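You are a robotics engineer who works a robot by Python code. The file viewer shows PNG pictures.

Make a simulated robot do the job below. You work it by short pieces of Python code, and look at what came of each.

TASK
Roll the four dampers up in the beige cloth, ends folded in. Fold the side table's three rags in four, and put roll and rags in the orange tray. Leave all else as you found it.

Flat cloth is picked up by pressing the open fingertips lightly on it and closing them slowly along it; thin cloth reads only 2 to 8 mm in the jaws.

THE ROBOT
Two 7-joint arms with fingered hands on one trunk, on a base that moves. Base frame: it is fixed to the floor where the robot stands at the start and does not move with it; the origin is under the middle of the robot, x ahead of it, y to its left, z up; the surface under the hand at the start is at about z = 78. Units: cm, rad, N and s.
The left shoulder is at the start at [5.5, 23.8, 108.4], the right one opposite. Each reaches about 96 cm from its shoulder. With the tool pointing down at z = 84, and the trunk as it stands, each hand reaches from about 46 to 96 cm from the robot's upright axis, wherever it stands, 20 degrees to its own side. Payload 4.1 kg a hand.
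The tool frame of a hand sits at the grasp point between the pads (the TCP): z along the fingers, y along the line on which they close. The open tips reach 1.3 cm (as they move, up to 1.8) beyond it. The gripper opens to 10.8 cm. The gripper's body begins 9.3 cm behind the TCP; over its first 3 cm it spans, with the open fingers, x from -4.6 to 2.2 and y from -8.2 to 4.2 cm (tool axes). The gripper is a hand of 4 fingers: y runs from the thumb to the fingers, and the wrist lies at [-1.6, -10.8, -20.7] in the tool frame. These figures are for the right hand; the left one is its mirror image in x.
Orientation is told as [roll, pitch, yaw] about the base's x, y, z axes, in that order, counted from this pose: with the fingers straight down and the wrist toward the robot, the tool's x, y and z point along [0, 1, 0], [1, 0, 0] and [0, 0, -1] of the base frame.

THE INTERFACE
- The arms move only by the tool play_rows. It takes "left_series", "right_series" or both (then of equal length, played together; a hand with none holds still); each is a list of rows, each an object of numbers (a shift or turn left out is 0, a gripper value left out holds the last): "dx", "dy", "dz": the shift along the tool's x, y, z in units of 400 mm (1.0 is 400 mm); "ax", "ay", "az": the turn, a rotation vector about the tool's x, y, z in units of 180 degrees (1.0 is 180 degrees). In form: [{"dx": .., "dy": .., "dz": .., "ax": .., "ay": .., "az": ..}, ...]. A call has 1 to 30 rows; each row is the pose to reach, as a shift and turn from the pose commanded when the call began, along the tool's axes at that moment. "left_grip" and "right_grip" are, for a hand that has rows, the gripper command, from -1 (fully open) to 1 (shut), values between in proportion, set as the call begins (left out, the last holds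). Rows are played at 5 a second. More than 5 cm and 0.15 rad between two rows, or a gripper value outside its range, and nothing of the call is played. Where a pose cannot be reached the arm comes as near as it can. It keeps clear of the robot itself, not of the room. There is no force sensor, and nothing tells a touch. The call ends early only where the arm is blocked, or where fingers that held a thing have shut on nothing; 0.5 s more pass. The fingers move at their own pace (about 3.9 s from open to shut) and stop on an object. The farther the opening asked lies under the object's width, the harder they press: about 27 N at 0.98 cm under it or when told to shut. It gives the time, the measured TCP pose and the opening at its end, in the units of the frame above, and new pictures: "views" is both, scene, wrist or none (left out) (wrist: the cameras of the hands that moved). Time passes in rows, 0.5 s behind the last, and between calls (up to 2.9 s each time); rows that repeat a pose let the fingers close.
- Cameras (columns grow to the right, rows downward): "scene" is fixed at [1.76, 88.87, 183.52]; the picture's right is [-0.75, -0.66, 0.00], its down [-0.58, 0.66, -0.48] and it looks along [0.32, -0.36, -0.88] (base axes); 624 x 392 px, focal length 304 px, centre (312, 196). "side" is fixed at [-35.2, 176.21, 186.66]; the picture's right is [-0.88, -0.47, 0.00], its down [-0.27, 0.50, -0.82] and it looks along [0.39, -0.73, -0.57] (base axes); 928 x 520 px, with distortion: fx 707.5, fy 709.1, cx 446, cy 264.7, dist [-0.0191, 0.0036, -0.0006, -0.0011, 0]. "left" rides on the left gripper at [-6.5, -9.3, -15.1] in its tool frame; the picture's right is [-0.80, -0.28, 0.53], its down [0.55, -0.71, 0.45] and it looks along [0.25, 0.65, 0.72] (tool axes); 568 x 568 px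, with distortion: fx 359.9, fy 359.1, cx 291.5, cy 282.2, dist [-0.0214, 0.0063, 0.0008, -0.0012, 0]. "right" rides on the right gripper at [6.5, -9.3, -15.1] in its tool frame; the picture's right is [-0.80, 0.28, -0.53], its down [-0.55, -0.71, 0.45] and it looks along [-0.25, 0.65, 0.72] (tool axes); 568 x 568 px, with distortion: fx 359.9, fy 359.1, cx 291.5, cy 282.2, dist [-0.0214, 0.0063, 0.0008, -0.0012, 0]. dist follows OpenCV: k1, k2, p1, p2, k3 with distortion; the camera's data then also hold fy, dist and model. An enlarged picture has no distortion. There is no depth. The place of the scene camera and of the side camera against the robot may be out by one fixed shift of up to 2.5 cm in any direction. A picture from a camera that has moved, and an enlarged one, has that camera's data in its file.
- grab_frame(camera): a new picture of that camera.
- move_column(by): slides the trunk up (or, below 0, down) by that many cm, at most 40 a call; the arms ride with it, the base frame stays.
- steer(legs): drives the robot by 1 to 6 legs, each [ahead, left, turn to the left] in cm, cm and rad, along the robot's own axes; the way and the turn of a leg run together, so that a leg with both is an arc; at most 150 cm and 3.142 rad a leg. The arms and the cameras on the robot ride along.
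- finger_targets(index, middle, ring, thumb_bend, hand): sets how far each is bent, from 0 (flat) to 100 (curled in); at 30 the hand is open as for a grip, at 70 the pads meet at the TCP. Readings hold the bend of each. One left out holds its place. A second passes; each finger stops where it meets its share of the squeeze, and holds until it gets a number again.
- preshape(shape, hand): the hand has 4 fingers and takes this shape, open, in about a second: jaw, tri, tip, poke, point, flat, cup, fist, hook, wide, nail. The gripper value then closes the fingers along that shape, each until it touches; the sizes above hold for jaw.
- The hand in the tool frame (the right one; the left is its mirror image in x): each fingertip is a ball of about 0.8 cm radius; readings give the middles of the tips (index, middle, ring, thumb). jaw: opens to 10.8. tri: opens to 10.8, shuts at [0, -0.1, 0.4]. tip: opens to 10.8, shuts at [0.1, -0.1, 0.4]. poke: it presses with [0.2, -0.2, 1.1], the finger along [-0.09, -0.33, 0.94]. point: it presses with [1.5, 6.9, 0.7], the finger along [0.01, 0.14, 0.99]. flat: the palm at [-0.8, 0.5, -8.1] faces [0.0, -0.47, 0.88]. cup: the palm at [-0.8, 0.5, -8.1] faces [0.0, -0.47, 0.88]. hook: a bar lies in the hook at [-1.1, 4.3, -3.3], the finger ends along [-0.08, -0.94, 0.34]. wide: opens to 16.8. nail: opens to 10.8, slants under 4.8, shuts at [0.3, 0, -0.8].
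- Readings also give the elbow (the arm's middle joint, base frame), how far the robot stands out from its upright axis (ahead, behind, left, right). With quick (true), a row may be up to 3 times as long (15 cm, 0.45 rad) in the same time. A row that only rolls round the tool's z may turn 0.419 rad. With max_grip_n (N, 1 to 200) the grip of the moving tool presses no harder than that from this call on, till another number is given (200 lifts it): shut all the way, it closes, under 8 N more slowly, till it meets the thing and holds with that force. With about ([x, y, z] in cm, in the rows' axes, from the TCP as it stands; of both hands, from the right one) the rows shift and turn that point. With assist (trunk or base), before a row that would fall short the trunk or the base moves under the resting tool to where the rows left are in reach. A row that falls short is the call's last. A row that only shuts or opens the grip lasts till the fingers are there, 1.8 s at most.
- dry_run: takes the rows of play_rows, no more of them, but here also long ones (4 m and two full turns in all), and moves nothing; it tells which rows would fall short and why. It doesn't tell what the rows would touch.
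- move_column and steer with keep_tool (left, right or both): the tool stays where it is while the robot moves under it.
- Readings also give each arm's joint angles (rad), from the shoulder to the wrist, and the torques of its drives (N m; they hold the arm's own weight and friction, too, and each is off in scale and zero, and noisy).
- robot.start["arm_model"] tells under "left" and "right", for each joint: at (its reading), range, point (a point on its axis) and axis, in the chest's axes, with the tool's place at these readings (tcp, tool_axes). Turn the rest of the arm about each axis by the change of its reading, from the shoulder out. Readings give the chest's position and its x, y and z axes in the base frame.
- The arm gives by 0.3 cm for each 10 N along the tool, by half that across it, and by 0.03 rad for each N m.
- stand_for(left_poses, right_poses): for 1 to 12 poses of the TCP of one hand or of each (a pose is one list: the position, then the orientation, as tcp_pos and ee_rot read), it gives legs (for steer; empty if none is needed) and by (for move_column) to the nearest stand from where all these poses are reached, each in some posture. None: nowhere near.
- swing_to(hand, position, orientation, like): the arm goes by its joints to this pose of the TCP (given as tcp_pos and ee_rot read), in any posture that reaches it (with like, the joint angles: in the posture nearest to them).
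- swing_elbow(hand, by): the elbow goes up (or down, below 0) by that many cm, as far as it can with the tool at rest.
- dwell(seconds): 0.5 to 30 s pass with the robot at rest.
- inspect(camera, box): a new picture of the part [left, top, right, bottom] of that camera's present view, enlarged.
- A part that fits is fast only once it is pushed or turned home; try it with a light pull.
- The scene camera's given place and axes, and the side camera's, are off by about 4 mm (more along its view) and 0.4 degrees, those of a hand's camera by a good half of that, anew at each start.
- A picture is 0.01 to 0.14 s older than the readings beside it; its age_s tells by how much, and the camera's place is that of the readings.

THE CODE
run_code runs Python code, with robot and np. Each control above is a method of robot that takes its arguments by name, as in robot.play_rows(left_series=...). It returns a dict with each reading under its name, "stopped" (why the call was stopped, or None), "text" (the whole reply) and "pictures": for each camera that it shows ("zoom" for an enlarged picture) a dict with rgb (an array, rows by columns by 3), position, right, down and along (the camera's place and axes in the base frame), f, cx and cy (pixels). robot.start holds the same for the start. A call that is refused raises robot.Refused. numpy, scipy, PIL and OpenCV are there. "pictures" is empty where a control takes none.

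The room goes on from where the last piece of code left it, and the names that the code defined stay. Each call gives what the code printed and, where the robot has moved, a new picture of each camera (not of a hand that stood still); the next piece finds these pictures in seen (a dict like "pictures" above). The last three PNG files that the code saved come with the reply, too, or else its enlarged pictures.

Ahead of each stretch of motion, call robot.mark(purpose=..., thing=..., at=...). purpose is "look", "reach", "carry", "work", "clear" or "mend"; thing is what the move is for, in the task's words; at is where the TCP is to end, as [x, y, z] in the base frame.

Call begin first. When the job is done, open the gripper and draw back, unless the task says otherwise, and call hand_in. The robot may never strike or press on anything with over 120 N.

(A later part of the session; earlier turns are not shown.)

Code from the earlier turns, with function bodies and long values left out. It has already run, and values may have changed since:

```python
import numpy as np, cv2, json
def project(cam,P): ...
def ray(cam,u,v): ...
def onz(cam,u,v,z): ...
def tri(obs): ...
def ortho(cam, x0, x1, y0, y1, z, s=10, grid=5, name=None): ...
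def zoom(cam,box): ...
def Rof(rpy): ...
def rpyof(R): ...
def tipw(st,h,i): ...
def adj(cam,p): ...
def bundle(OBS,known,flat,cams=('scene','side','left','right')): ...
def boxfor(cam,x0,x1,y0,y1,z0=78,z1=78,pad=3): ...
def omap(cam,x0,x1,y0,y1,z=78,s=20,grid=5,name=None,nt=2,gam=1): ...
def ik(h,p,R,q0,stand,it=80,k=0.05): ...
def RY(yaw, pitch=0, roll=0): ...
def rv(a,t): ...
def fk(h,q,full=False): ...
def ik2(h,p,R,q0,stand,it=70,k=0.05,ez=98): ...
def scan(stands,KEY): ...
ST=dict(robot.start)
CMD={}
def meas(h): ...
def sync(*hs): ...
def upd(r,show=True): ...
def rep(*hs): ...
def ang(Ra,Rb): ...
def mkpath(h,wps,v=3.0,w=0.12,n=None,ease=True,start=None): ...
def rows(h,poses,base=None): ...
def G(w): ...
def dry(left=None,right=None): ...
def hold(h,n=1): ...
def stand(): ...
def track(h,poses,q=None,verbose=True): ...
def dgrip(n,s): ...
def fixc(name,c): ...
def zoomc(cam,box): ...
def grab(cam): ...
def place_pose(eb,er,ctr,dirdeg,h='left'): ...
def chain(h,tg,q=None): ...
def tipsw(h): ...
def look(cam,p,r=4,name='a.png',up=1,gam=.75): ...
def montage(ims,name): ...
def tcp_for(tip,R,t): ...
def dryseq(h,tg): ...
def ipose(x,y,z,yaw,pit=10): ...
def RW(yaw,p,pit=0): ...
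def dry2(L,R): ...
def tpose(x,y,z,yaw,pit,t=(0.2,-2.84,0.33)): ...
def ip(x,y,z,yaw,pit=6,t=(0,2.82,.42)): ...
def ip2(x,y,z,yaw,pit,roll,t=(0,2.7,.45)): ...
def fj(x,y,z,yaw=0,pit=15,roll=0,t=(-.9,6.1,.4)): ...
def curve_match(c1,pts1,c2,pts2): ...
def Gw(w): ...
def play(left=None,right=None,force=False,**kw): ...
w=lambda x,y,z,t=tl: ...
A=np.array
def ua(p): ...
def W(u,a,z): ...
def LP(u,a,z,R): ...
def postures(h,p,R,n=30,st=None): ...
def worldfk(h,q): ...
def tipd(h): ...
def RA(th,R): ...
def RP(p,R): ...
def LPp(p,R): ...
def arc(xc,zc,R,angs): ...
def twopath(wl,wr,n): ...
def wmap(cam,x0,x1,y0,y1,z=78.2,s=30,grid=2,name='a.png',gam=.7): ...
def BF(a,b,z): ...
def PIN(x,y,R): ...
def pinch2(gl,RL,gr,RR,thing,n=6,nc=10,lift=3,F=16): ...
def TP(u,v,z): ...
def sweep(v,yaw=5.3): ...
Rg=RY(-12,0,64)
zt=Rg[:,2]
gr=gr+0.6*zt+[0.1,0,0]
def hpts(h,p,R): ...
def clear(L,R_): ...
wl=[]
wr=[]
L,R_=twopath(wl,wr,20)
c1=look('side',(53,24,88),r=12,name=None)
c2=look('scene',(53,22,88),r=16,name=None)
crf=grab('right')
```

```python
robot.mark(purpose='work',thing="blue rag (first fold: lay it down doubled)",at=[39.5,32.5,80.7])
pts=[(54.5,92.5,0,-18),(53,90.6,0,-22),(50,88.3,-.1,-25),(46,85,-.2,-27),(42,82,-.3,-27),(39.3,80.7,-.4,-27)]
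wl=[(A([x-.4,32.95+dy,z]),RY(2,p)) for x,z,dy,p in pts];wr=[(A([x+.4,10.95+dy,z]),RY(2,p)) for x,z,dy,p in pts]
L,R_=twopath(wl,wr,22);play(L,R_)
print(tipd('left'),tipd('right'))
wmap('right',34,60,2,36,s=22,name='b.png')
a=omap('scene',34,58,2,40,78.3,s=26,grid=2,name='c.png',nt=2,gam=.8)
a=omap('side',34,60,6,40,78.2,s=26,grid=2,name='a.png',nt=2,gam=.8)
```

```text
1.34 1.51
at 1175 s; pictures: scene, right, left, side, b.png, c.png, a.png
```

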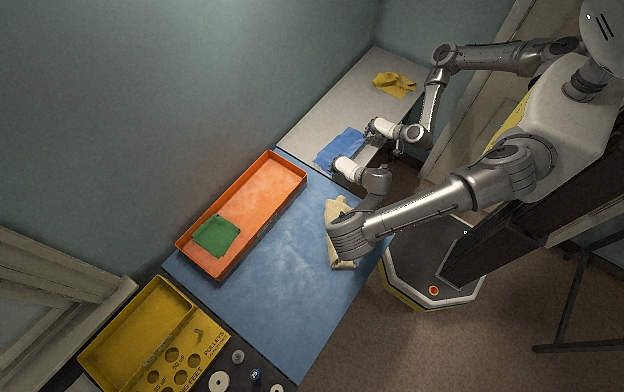

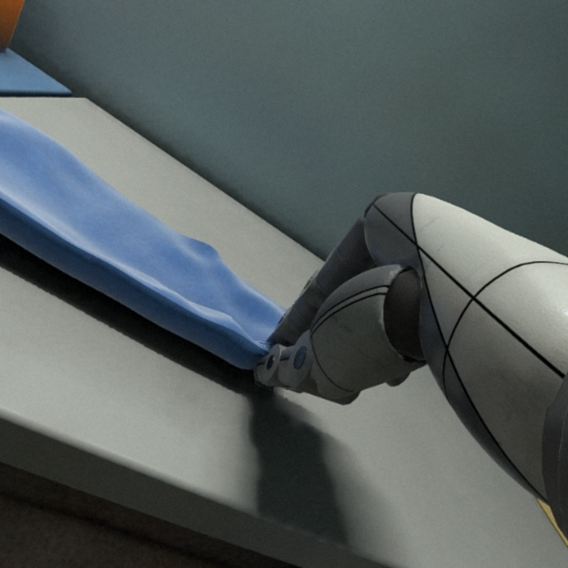

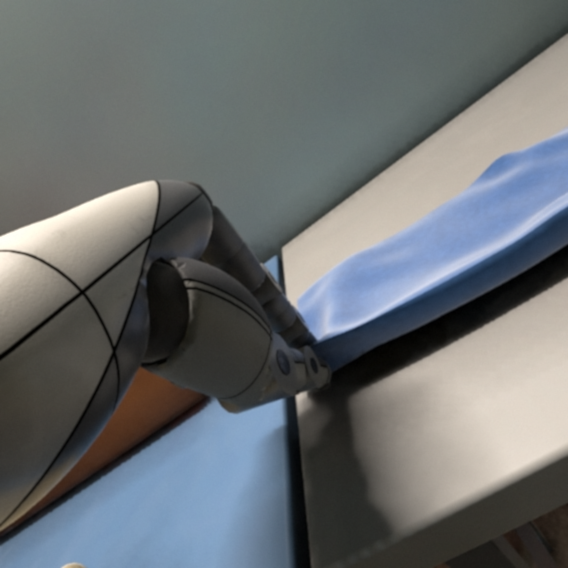

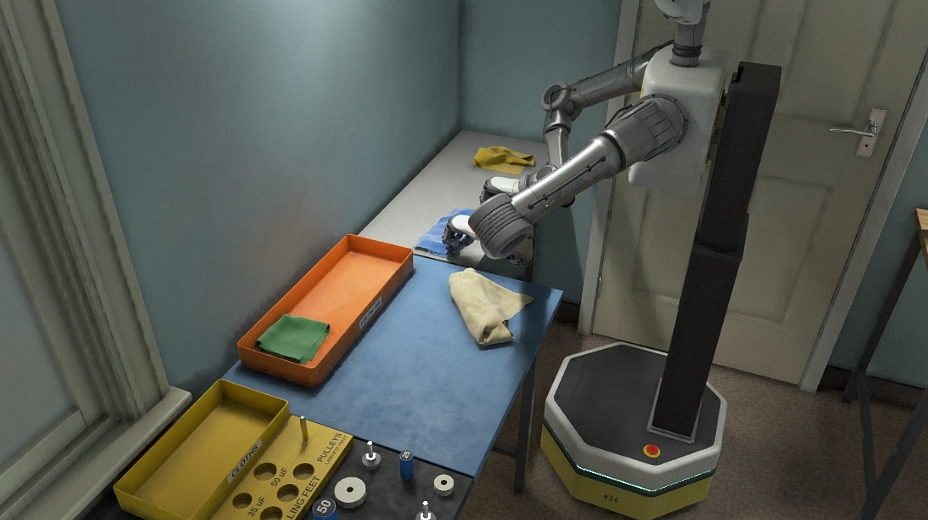

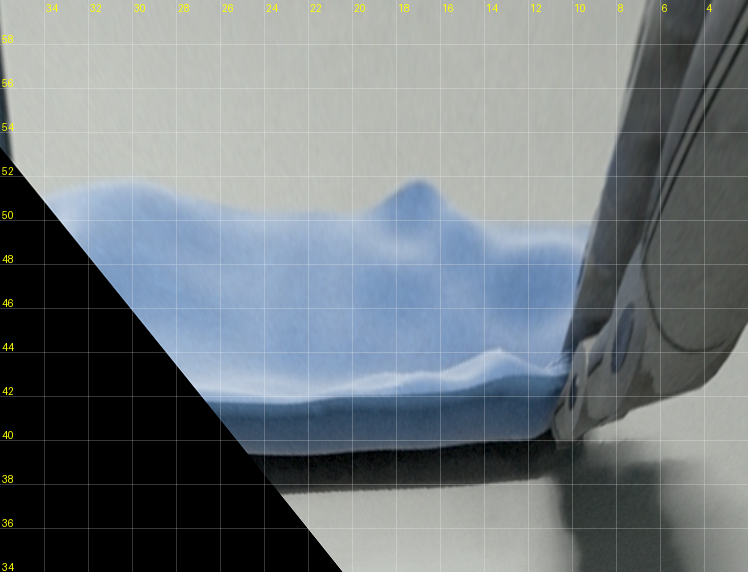

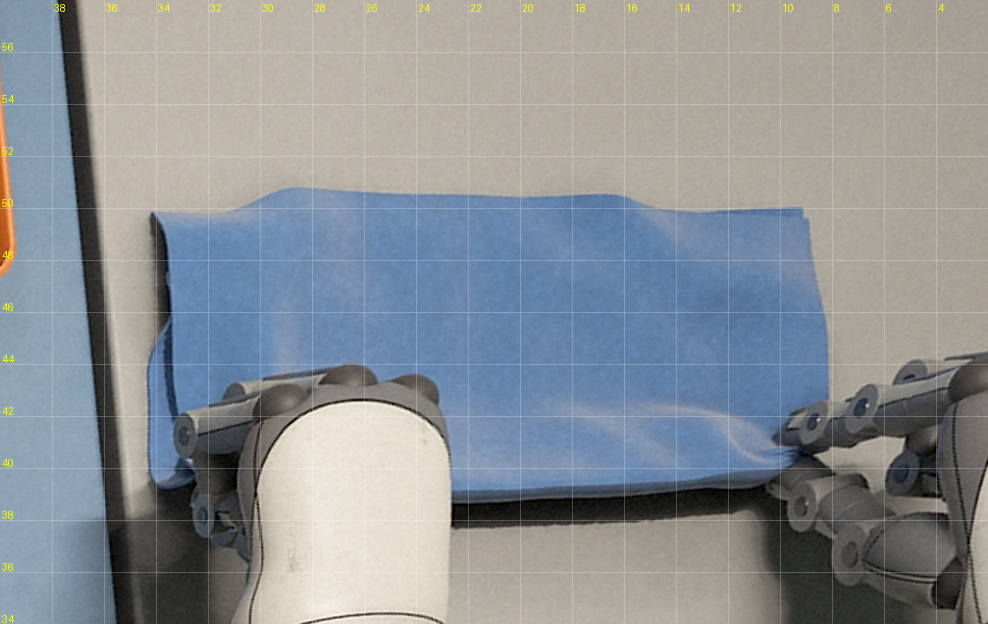

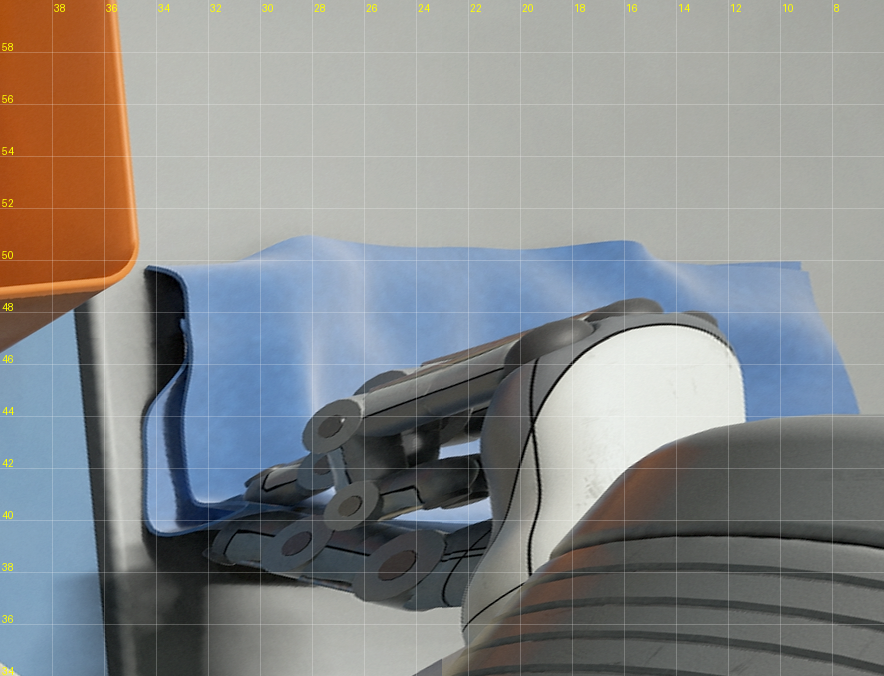

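```python
import inspect as _i
rep('left'); rep('right')
```

```text
left [38.94 32.56 80.71] cmd [38.9  32.55 80.7 ] rpy [  0.17 -27.1    1.89] w 0.0 elb [12.2, 61.5, 111.0] 
   tips [[-0.2, 0.42, 0.41], [0.86, -0.35, -6.26], [2.68, -0.38, -7.11], [-0.15, -0.92, 0.36]] 
   q [0.84, 1.059, -1.833, 2.066, -0.539, -1.253, 2.133] tq [15.44, 8.32, 4.73, 5.32, -1.49, -0.65, 0.01]
right [39.63 10.62 80.68] cmd [39.7  10.55 80.7 ] rpy [  0.29 -26.87   2.01] w 0.0 elb [29.5, -22.6, 104.7] 
   tips [[0.05, 0.56, 0.52], [-0.91, -0.17, -6.42], [-2.65, -0.36, -7.03], [0.15, -0.95, 0.59]] 
   q [1.025, 0.449, -1.897, 1.946, -0.18, -1.742, 2.145] tq [18.42, 4.23, 9.16, 5.74, -1.24, -0.66, -0.29]
at 1175 s; pictures: none, as the robot has not moved
```

```python
robot.mark(purpose='clear',thing='blue rag',at=[38.5,32.3,85])
play(hold('left',4),hold('right',4),lw=2.5,rw=2.5)
robot.mark(purpose='reach',thing='blue rag',at=[44.4,21.5,85])
L,R_=twopath([(A([38.5,32.3,85]),RY(-3,-18)),(A([41.5,29,87.5]),RY(-45,-5)),(A([44.4,21.5,85]),RY(-85))],
             [(A([39.5,10.3,85]),RY(2,-18)),(A([43,6,88]),RY(4,-8)),(A([46,3,89]),RY(5,-3))],18)
print(clear(L,R_)); print(dry2(L,R_))
play(L,R_,lw=5)
rep()
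omap('scene',30,62,0,42,z=78.2,s=22,name='a.png',gam=.7)
omap('side',30,62,0,42,z=78.2,s=22,name='b.png',gam=.7)
wmap('left',33,57,5,38,s=28,name='c.png')
```

```text
(np.float64(4.1), 0)
every row is in reach
left [44.41 21.39 85.05] cmd [44.4 21.5 85. ] rpy [  0.11   0.17 -85.03] w 4.97 elb [26.3, 49.8, 128.5] 
   tips [[-0.01, 3.2, 0.45], [0.9, -0.37, -5.08], [2.72, -0.8, -5.98], [0.33, -3.39, 0.27]] 
   q [1.585, 0.827, -2.258, 1.604, -0.024, 0.382, 1.285] tq [22.79, 5.78, 5.29, -2.03, 0.45, 0.21, -0.04]
right [45.98  2.99 88.97] cmd [46.  3. 89.] rpy [ 0.23 -3.21  4.81] w 2.55 elb [30.7, -32.9, 116.5] 
   tips [[0.03, 2.0, 0.46], [-0.91, -0.4, -5.1], [-2.73, -0.8, -6.02], [-0.13, -2.16, 0.28]] 
   q [1.199, 0.813, -1.614, 2.14, 0.433, -1.372, 1.826] tq [20.28, 7.99, 11.02, 3.63, -1.37, -0.16, -0.27]
at 1181 s; pictures: scene, right, left, side, a.png, b.png, c.png
```

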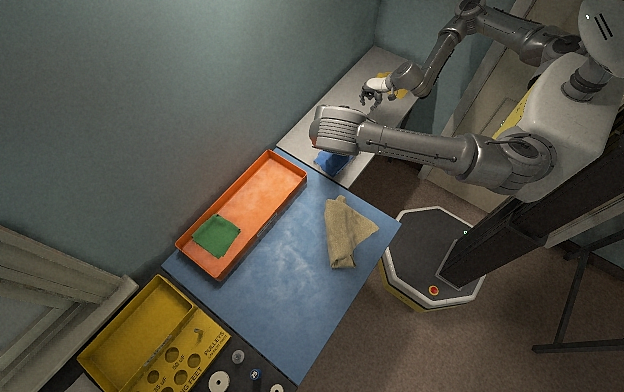

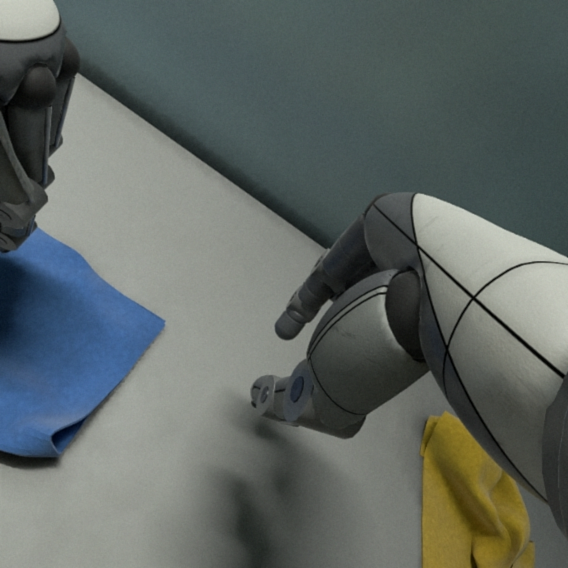

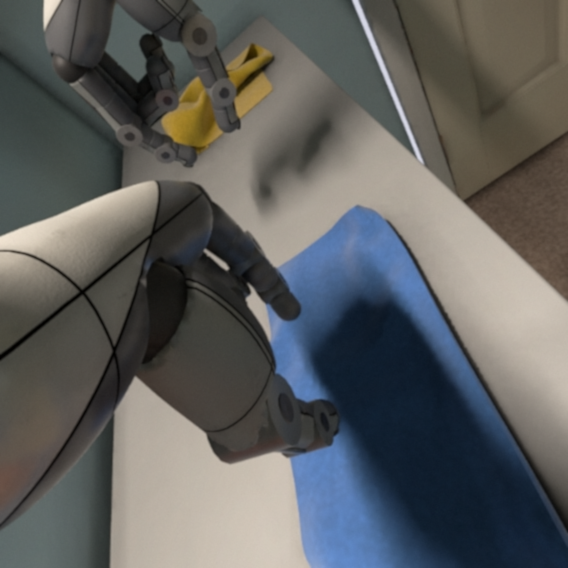

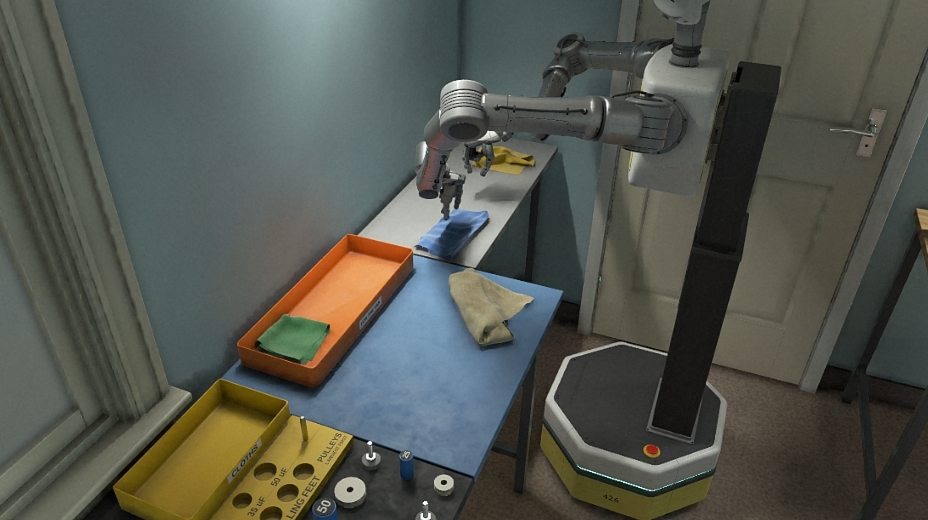

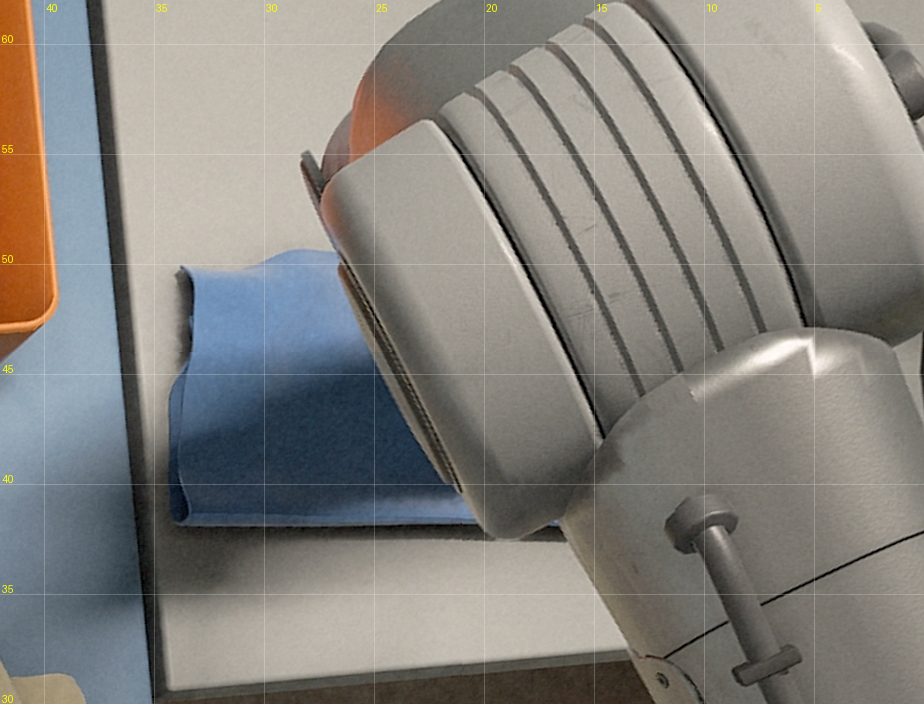

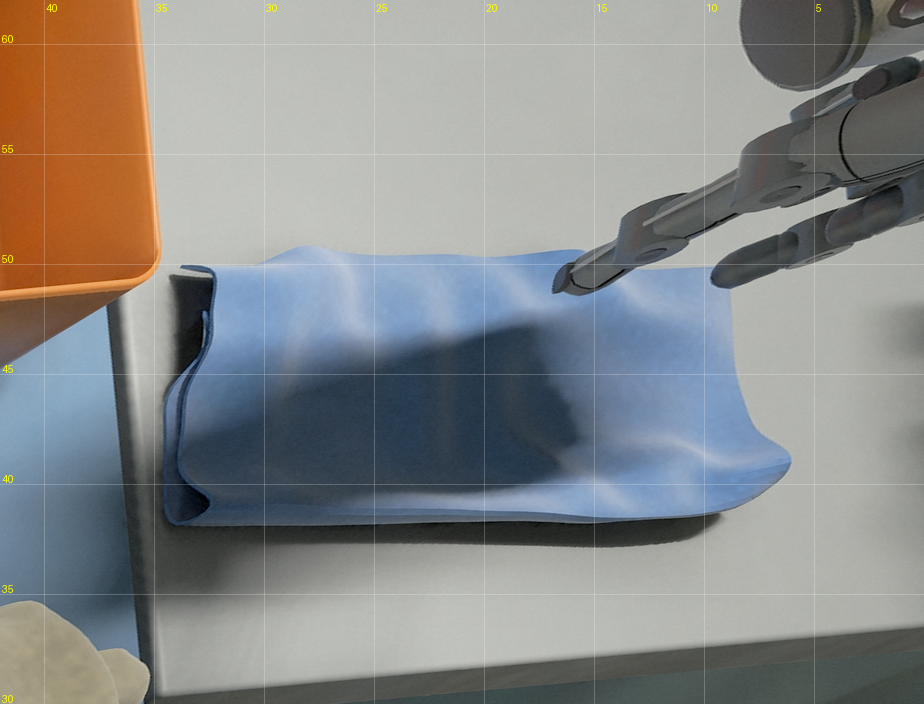

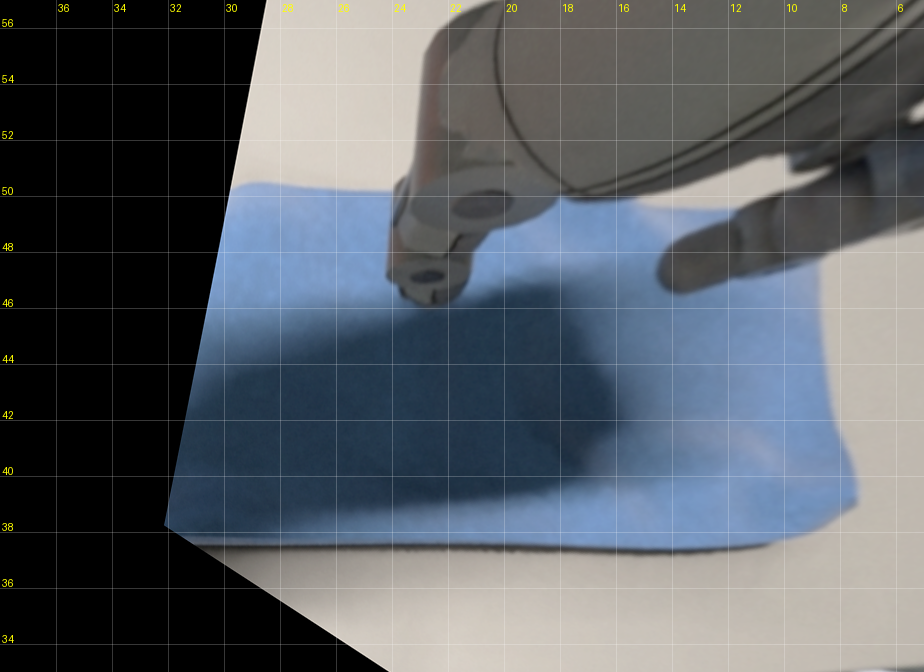

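```python
g=A([43.4,21.45,78.98]);Rg=RY(-89)
robot.mark(purpose='reach',thing='blue rag',at=list(g))
play(mkpath('left',[(g,Rg)],n=7),lw=4.7)
print(tipsw('left'))
play(hold('left',12),left_grip=1,max_grip_n=10)
print(tipd('left'))
robot.mark(purpose='work',thing='blue rag',at=list(g+[0,0,6]))
play(hold('left',2)+mkpath('left',[(g+[0,0,6],Rg)],n=7),left_grip=1,max_grip_n=16)
print(tipd('left'))
look('side',g+[0,0,3],r=12,name='a.png',gam=.7);look('right',g+[0,0,3],r=10,name='b.png',gam=.7)
```

```text
[array([43.52, 18.34, 79.01]), array([43.67, 24.52, 79.04])]
1.92
1.57
at 1191 s; pictures: scene, left, side, a.png, b.png
```

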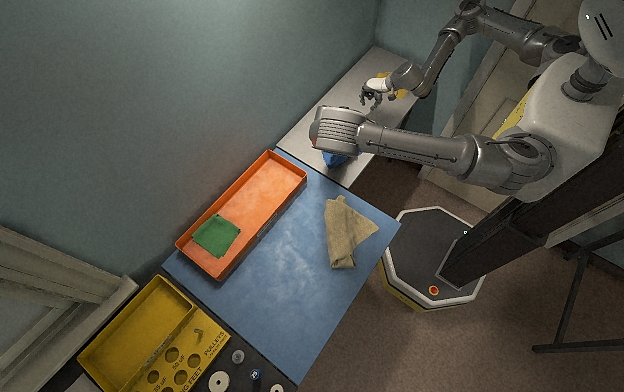

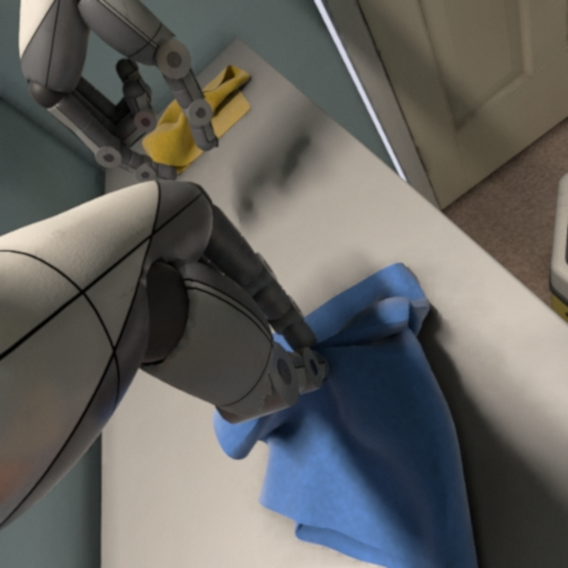

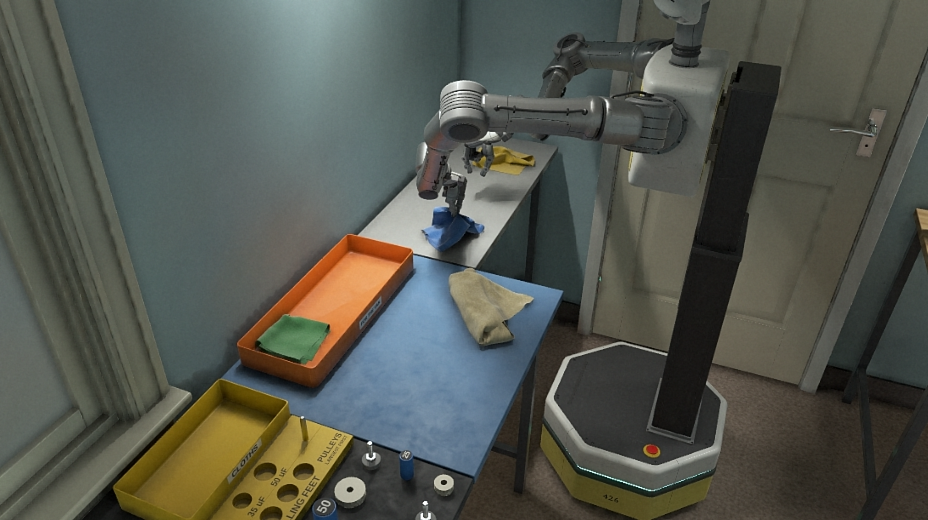

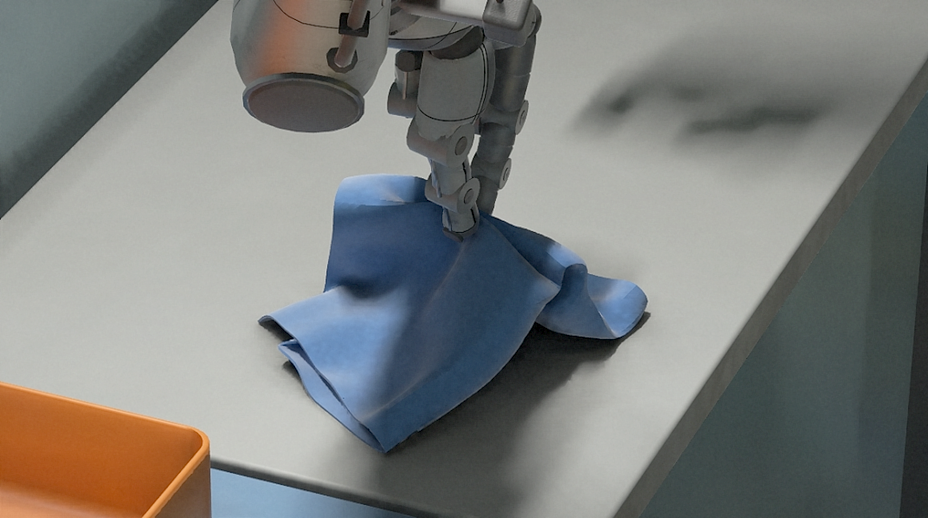

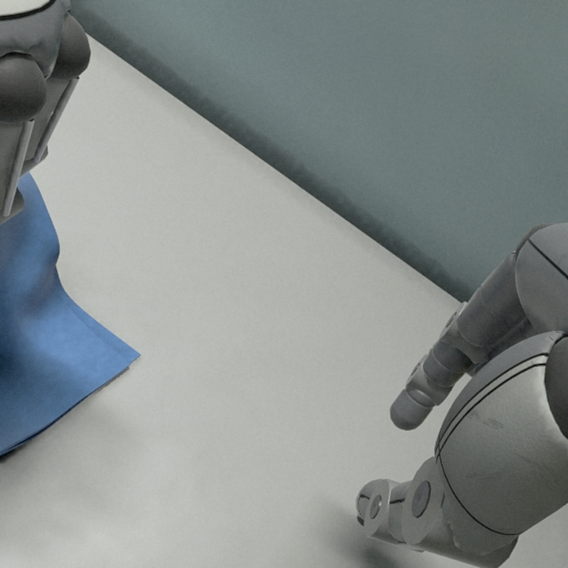

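```python
v=21.5
robot.mark(purpose='carry',thing='blue rag',at=list(TP(-8.5,v,94)))
L=mkpath('left',[(A([43.2,21.6,92]),RY(-87)),(A([42.5,25,96.8]),RY(-75)),(A([37,45,99]),RY(-40)),(TP(-8.5,v,94),RY(5.3))],n=27)
play(L)
print(tipd('left'),CMD['left'][0])
p=CMD['left'][0]
look('side',p+[0,0,-6],r=12,name='a.png',gam=.7);look('scene',p+[0,0,-6],r=12,name='b.png',gam=.7)
```

```text
1.57 [34.55 63.22 94.  ]
at 1199 s; pictures: scene, left, side, a.png, b.png
```

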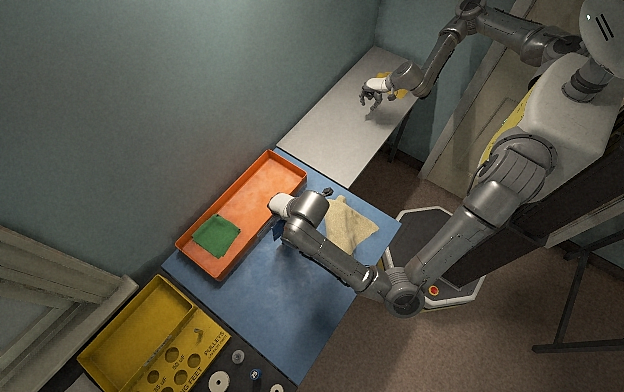

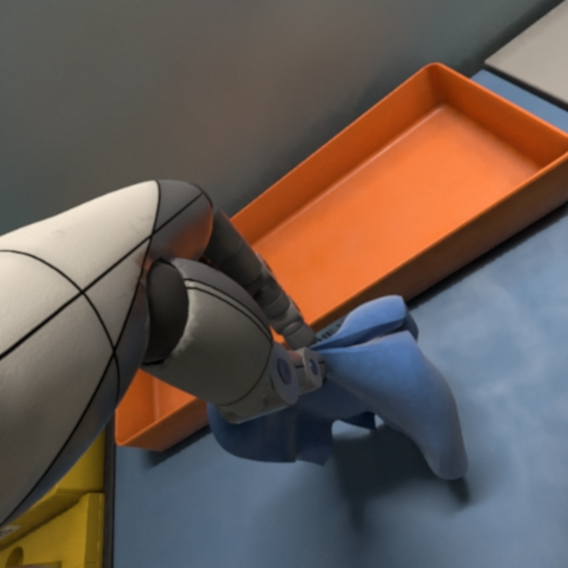

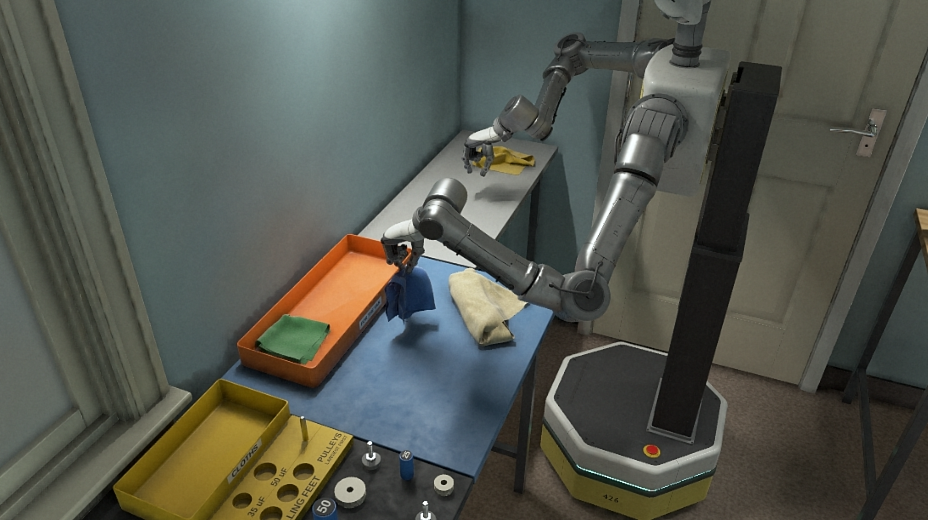

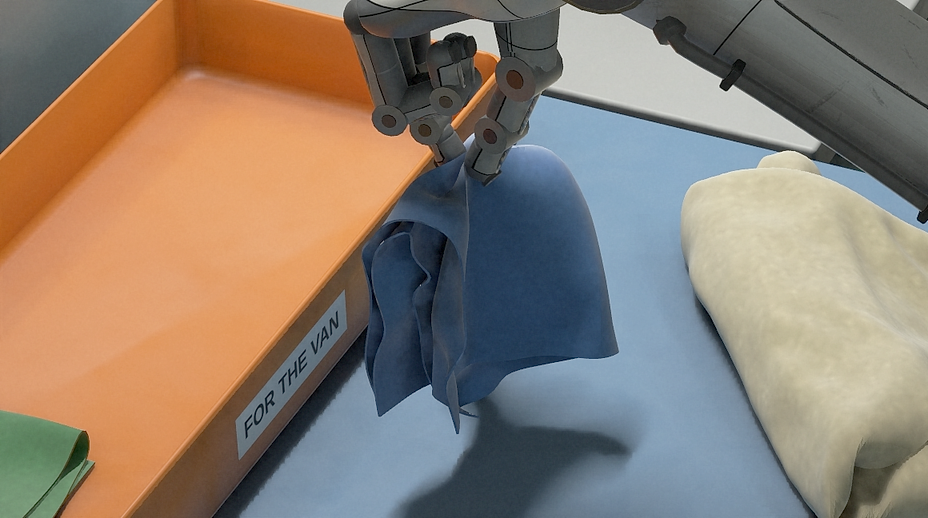

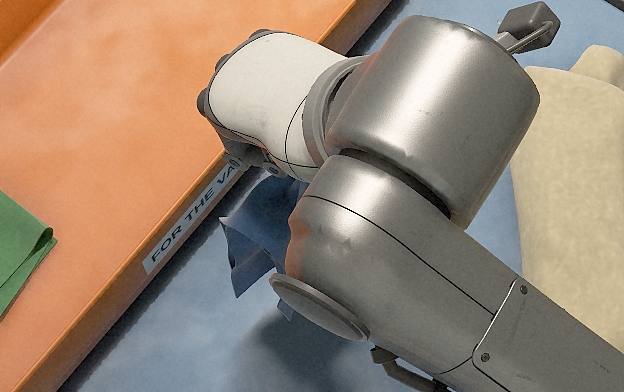

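```python
robot.mark(purpose='carry',thing='blue rag',at=list(TP(15.3,v,81.7)))
L=mkpath('left',sweep(v),v=1.4)
print(len(L))
play(L)
print(tipd('left'),CMD['left'][0])
p=TP(10,v,80)
look('side',p,r=12,name='a.png',gam=.7);look('scene',p,r=12,name='b.png',gam=.7)
```

```text
24
1.59 [58.25 65.42 81.7 ]
at 1205 s; pictures: scene, left, side, a.png, b.png
```

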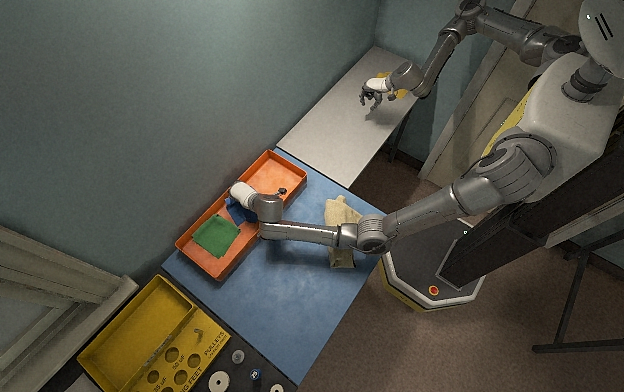

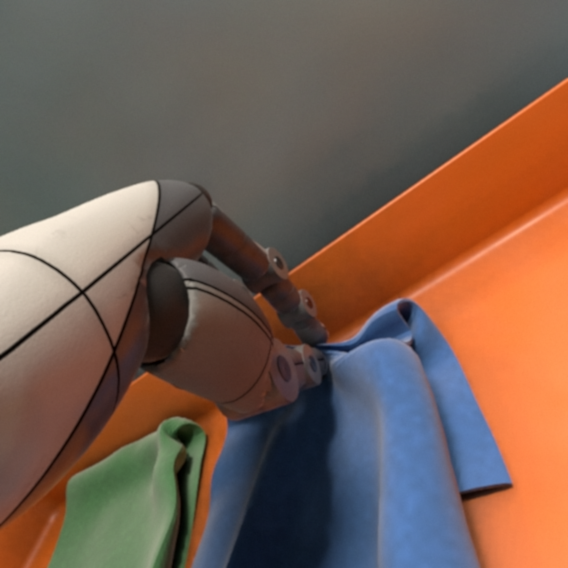

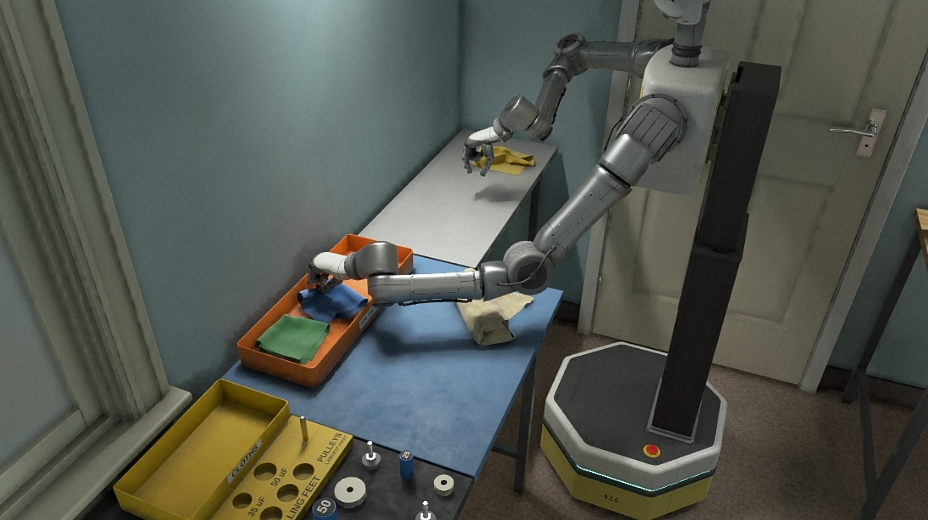

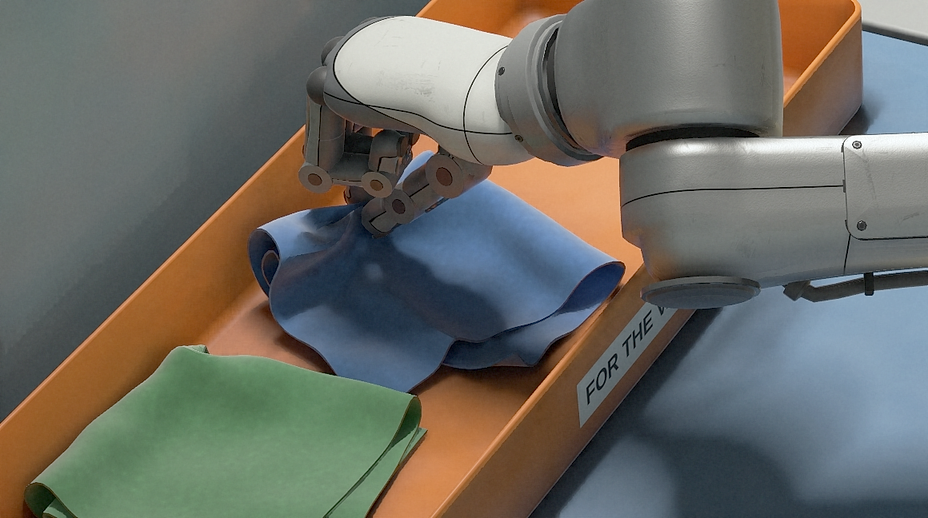

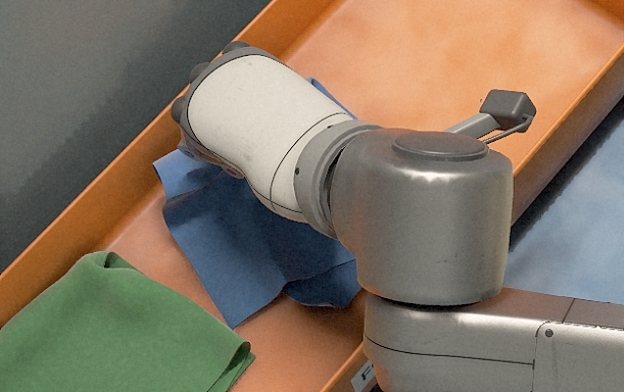

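```python
c=grab('left')
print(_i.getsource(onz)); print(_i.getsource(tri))
for uv in [(511,487),(462,496),(405,300),(478,567)]:
    print(uv,onz(c,uv,78.6),onz(c,uv,80))
omap('side',40,66,52,92,z=78.8,s=24,name='a.png',gam=.7)
omap('scene',40,66,52,92,z=78.8,s=24,name='b.png',gam=.7)
```

```text
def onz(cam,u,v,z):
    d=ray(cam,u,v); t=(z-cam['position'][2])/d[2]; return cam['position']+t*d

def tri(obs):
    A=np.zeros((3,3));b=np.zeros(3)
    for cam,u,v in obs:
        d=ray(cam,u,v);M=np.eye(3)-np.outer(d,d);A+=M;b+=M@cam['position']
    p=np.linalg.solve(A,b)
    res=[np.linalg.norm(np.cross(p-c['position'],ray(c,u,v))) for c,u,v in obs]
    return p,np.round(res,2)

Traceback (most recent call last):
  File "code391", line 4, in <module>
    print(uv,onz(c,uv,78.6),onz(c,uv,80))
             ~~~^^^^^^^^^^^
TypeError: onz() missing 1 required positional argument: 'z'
at 1205 s; pictures: none, as the robot has not moved
```

```python
for uv in [(511,487),(462,496),(405,300),(478,567)]:
    print(uv,onz(c,*uv,78.6),onz(c,*uv,80))
omap('side',40,66,52,92,z=78.8,s=24,name='a.png',gam=.7)
omap('scene',40,66,52,92,z=78.8,s=24,name='b.png',gam=.7)
zs=look('side',TP(5,19,80),r=6,name='c.png',gam=.6)
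```

```text
(511, 487) [50.86 59.1  78.6 ] [50.14 58.94 80.  ]
(462, 496) [51.05 60.62 78.6 ] [50.31 60.3  80.  ]
(405, 300) [62.16 59.84 78.6 ] [60.2 59.6 80. ]
(478, 567) [49.13 60.88 78.6 ] [48.6  60.53 80.  ]
at 1205 s; pictures: a.png, b.png, c.png
```

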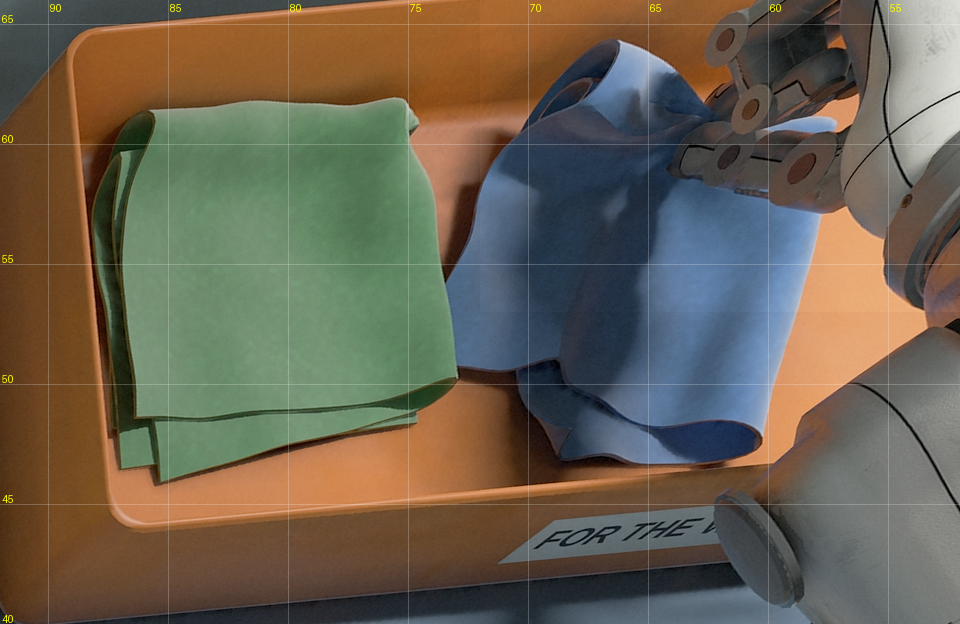

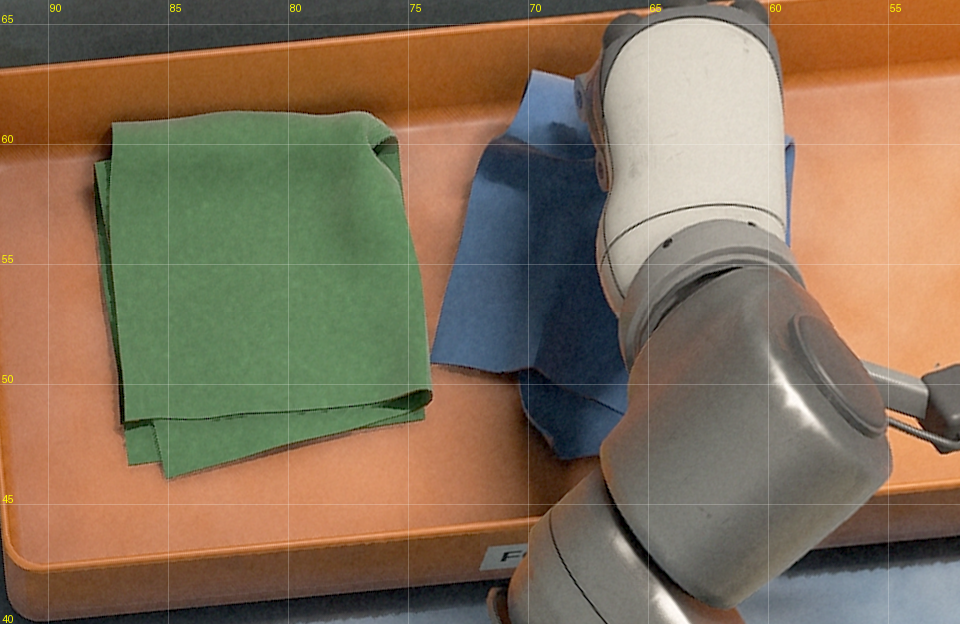

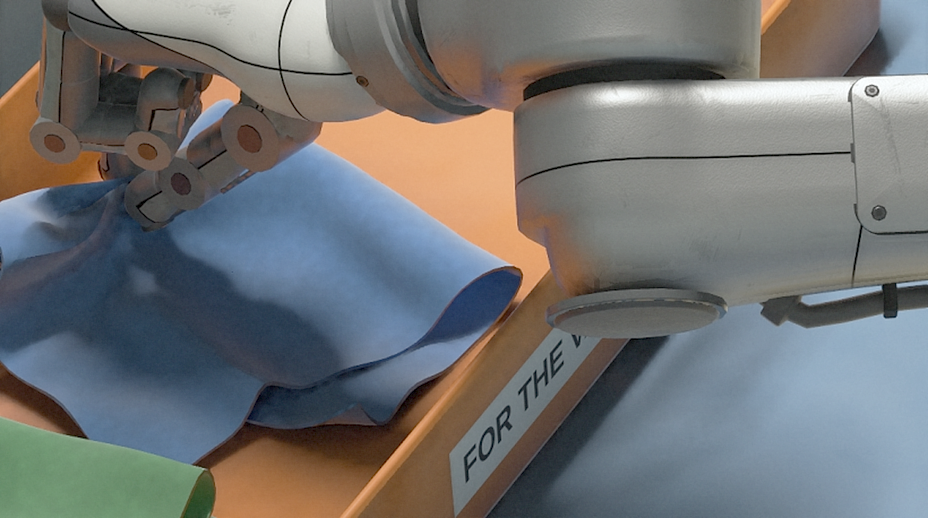

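```python
robot.mark(purpose='clear',thing='blue rag',at=[50,50,97])
play(hold('left',4),lw=2.4)
L=mkpath('left',[(TP(14.8,v,86.5),RY(5,-20)),(TP(12,v-5,93),RY(0,-12)),(A([50,45,97]),RY(-15,-3))],n=14)
play(L,lw=4.5)
omap('side',40,66,52,92,z=78.8,s=24,name='a.png',gam=.7)
omap('scene',40,66,52,92,z=78.8,s=24,name='b.png',gam=.7)
zs=look('side',TP(10,21,80),r=8,name='c.png',gam=.6)
```

```text
at 1210 s; pictures: scene, left, side, a.png, b.png, c.png
```

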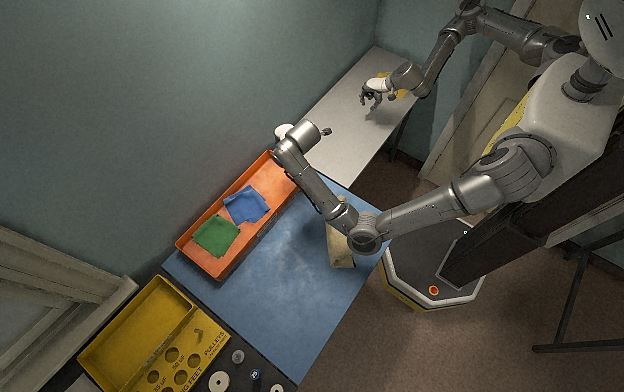

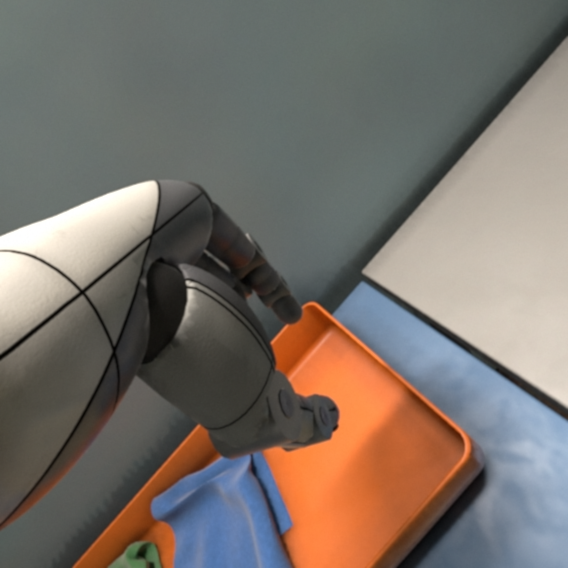

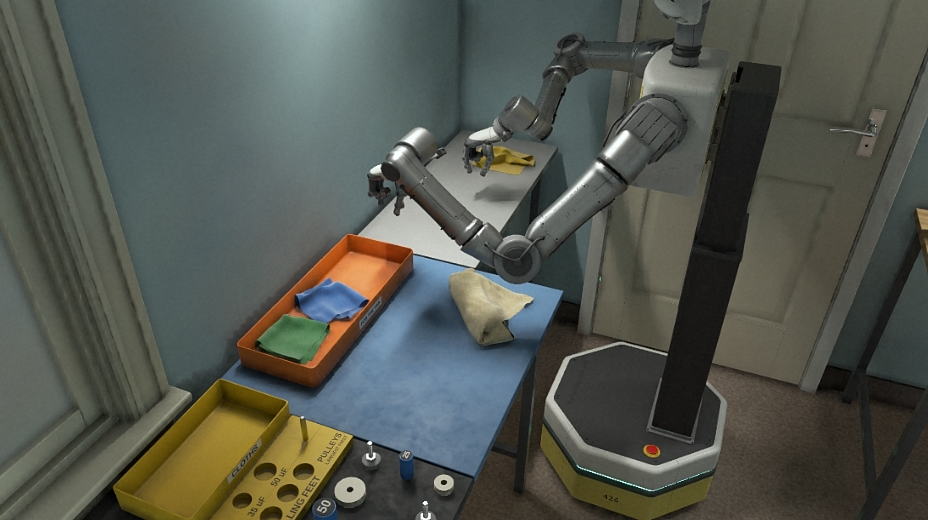

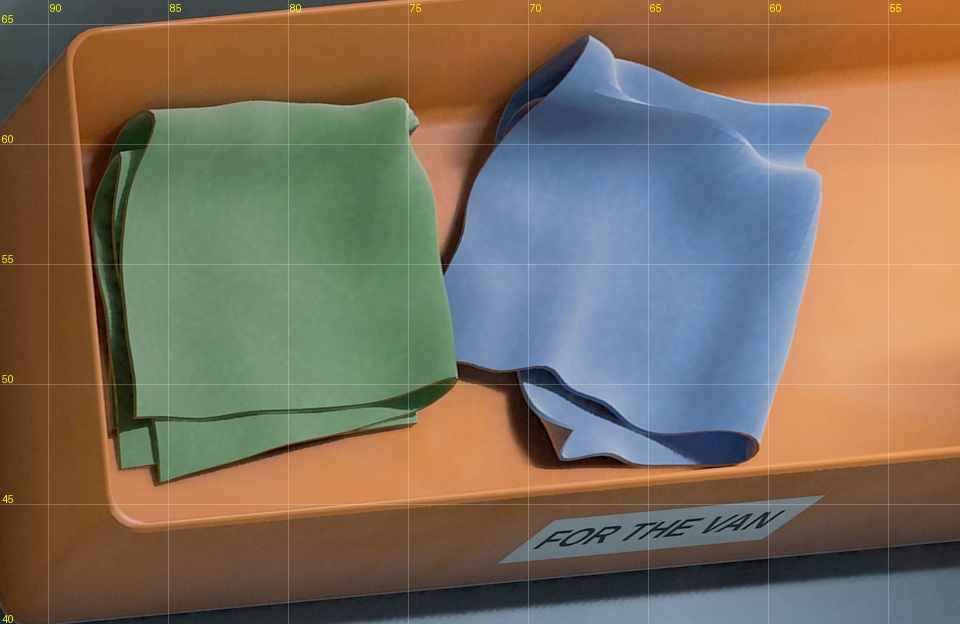

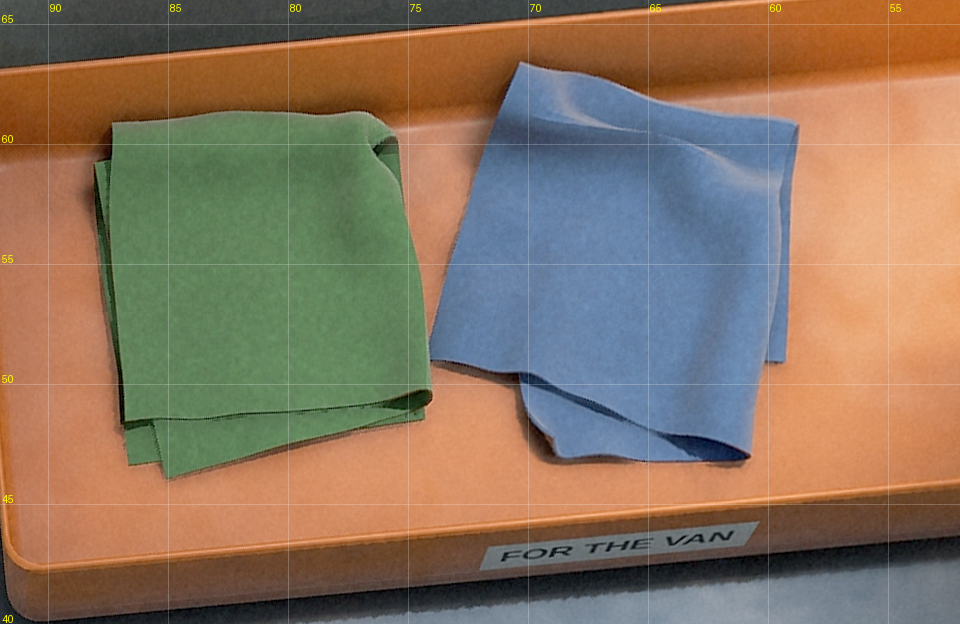

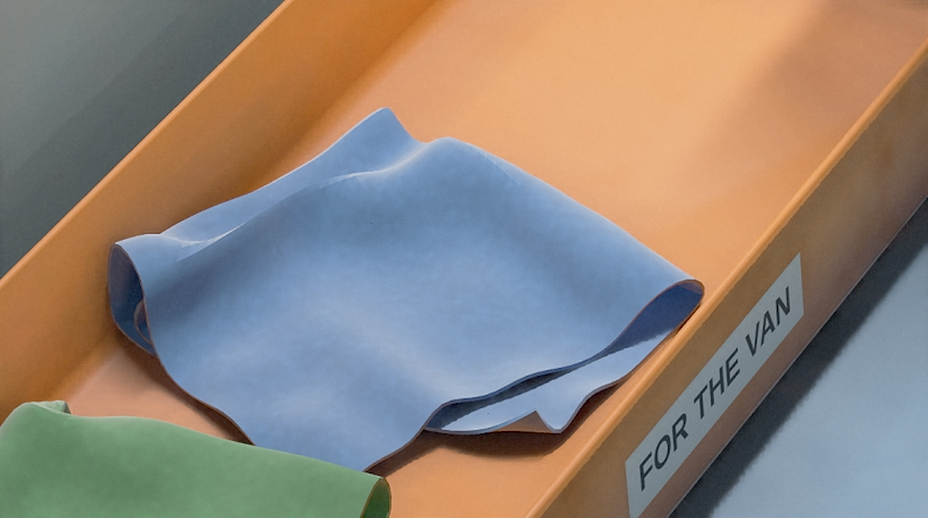

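```python
z1=look('side',[48.5,68.5,79],r=4,name='a.png',gam=.55)
z2=look('scene',[48.5,68.5,79],r=4,name='b.png',gam=.55,up=2)
z3=look('side',[58,71,80],r=5,name='c.png',gam=.5)
```

```text
at 1210 s; pictures: a.png, b.png, c.png
```

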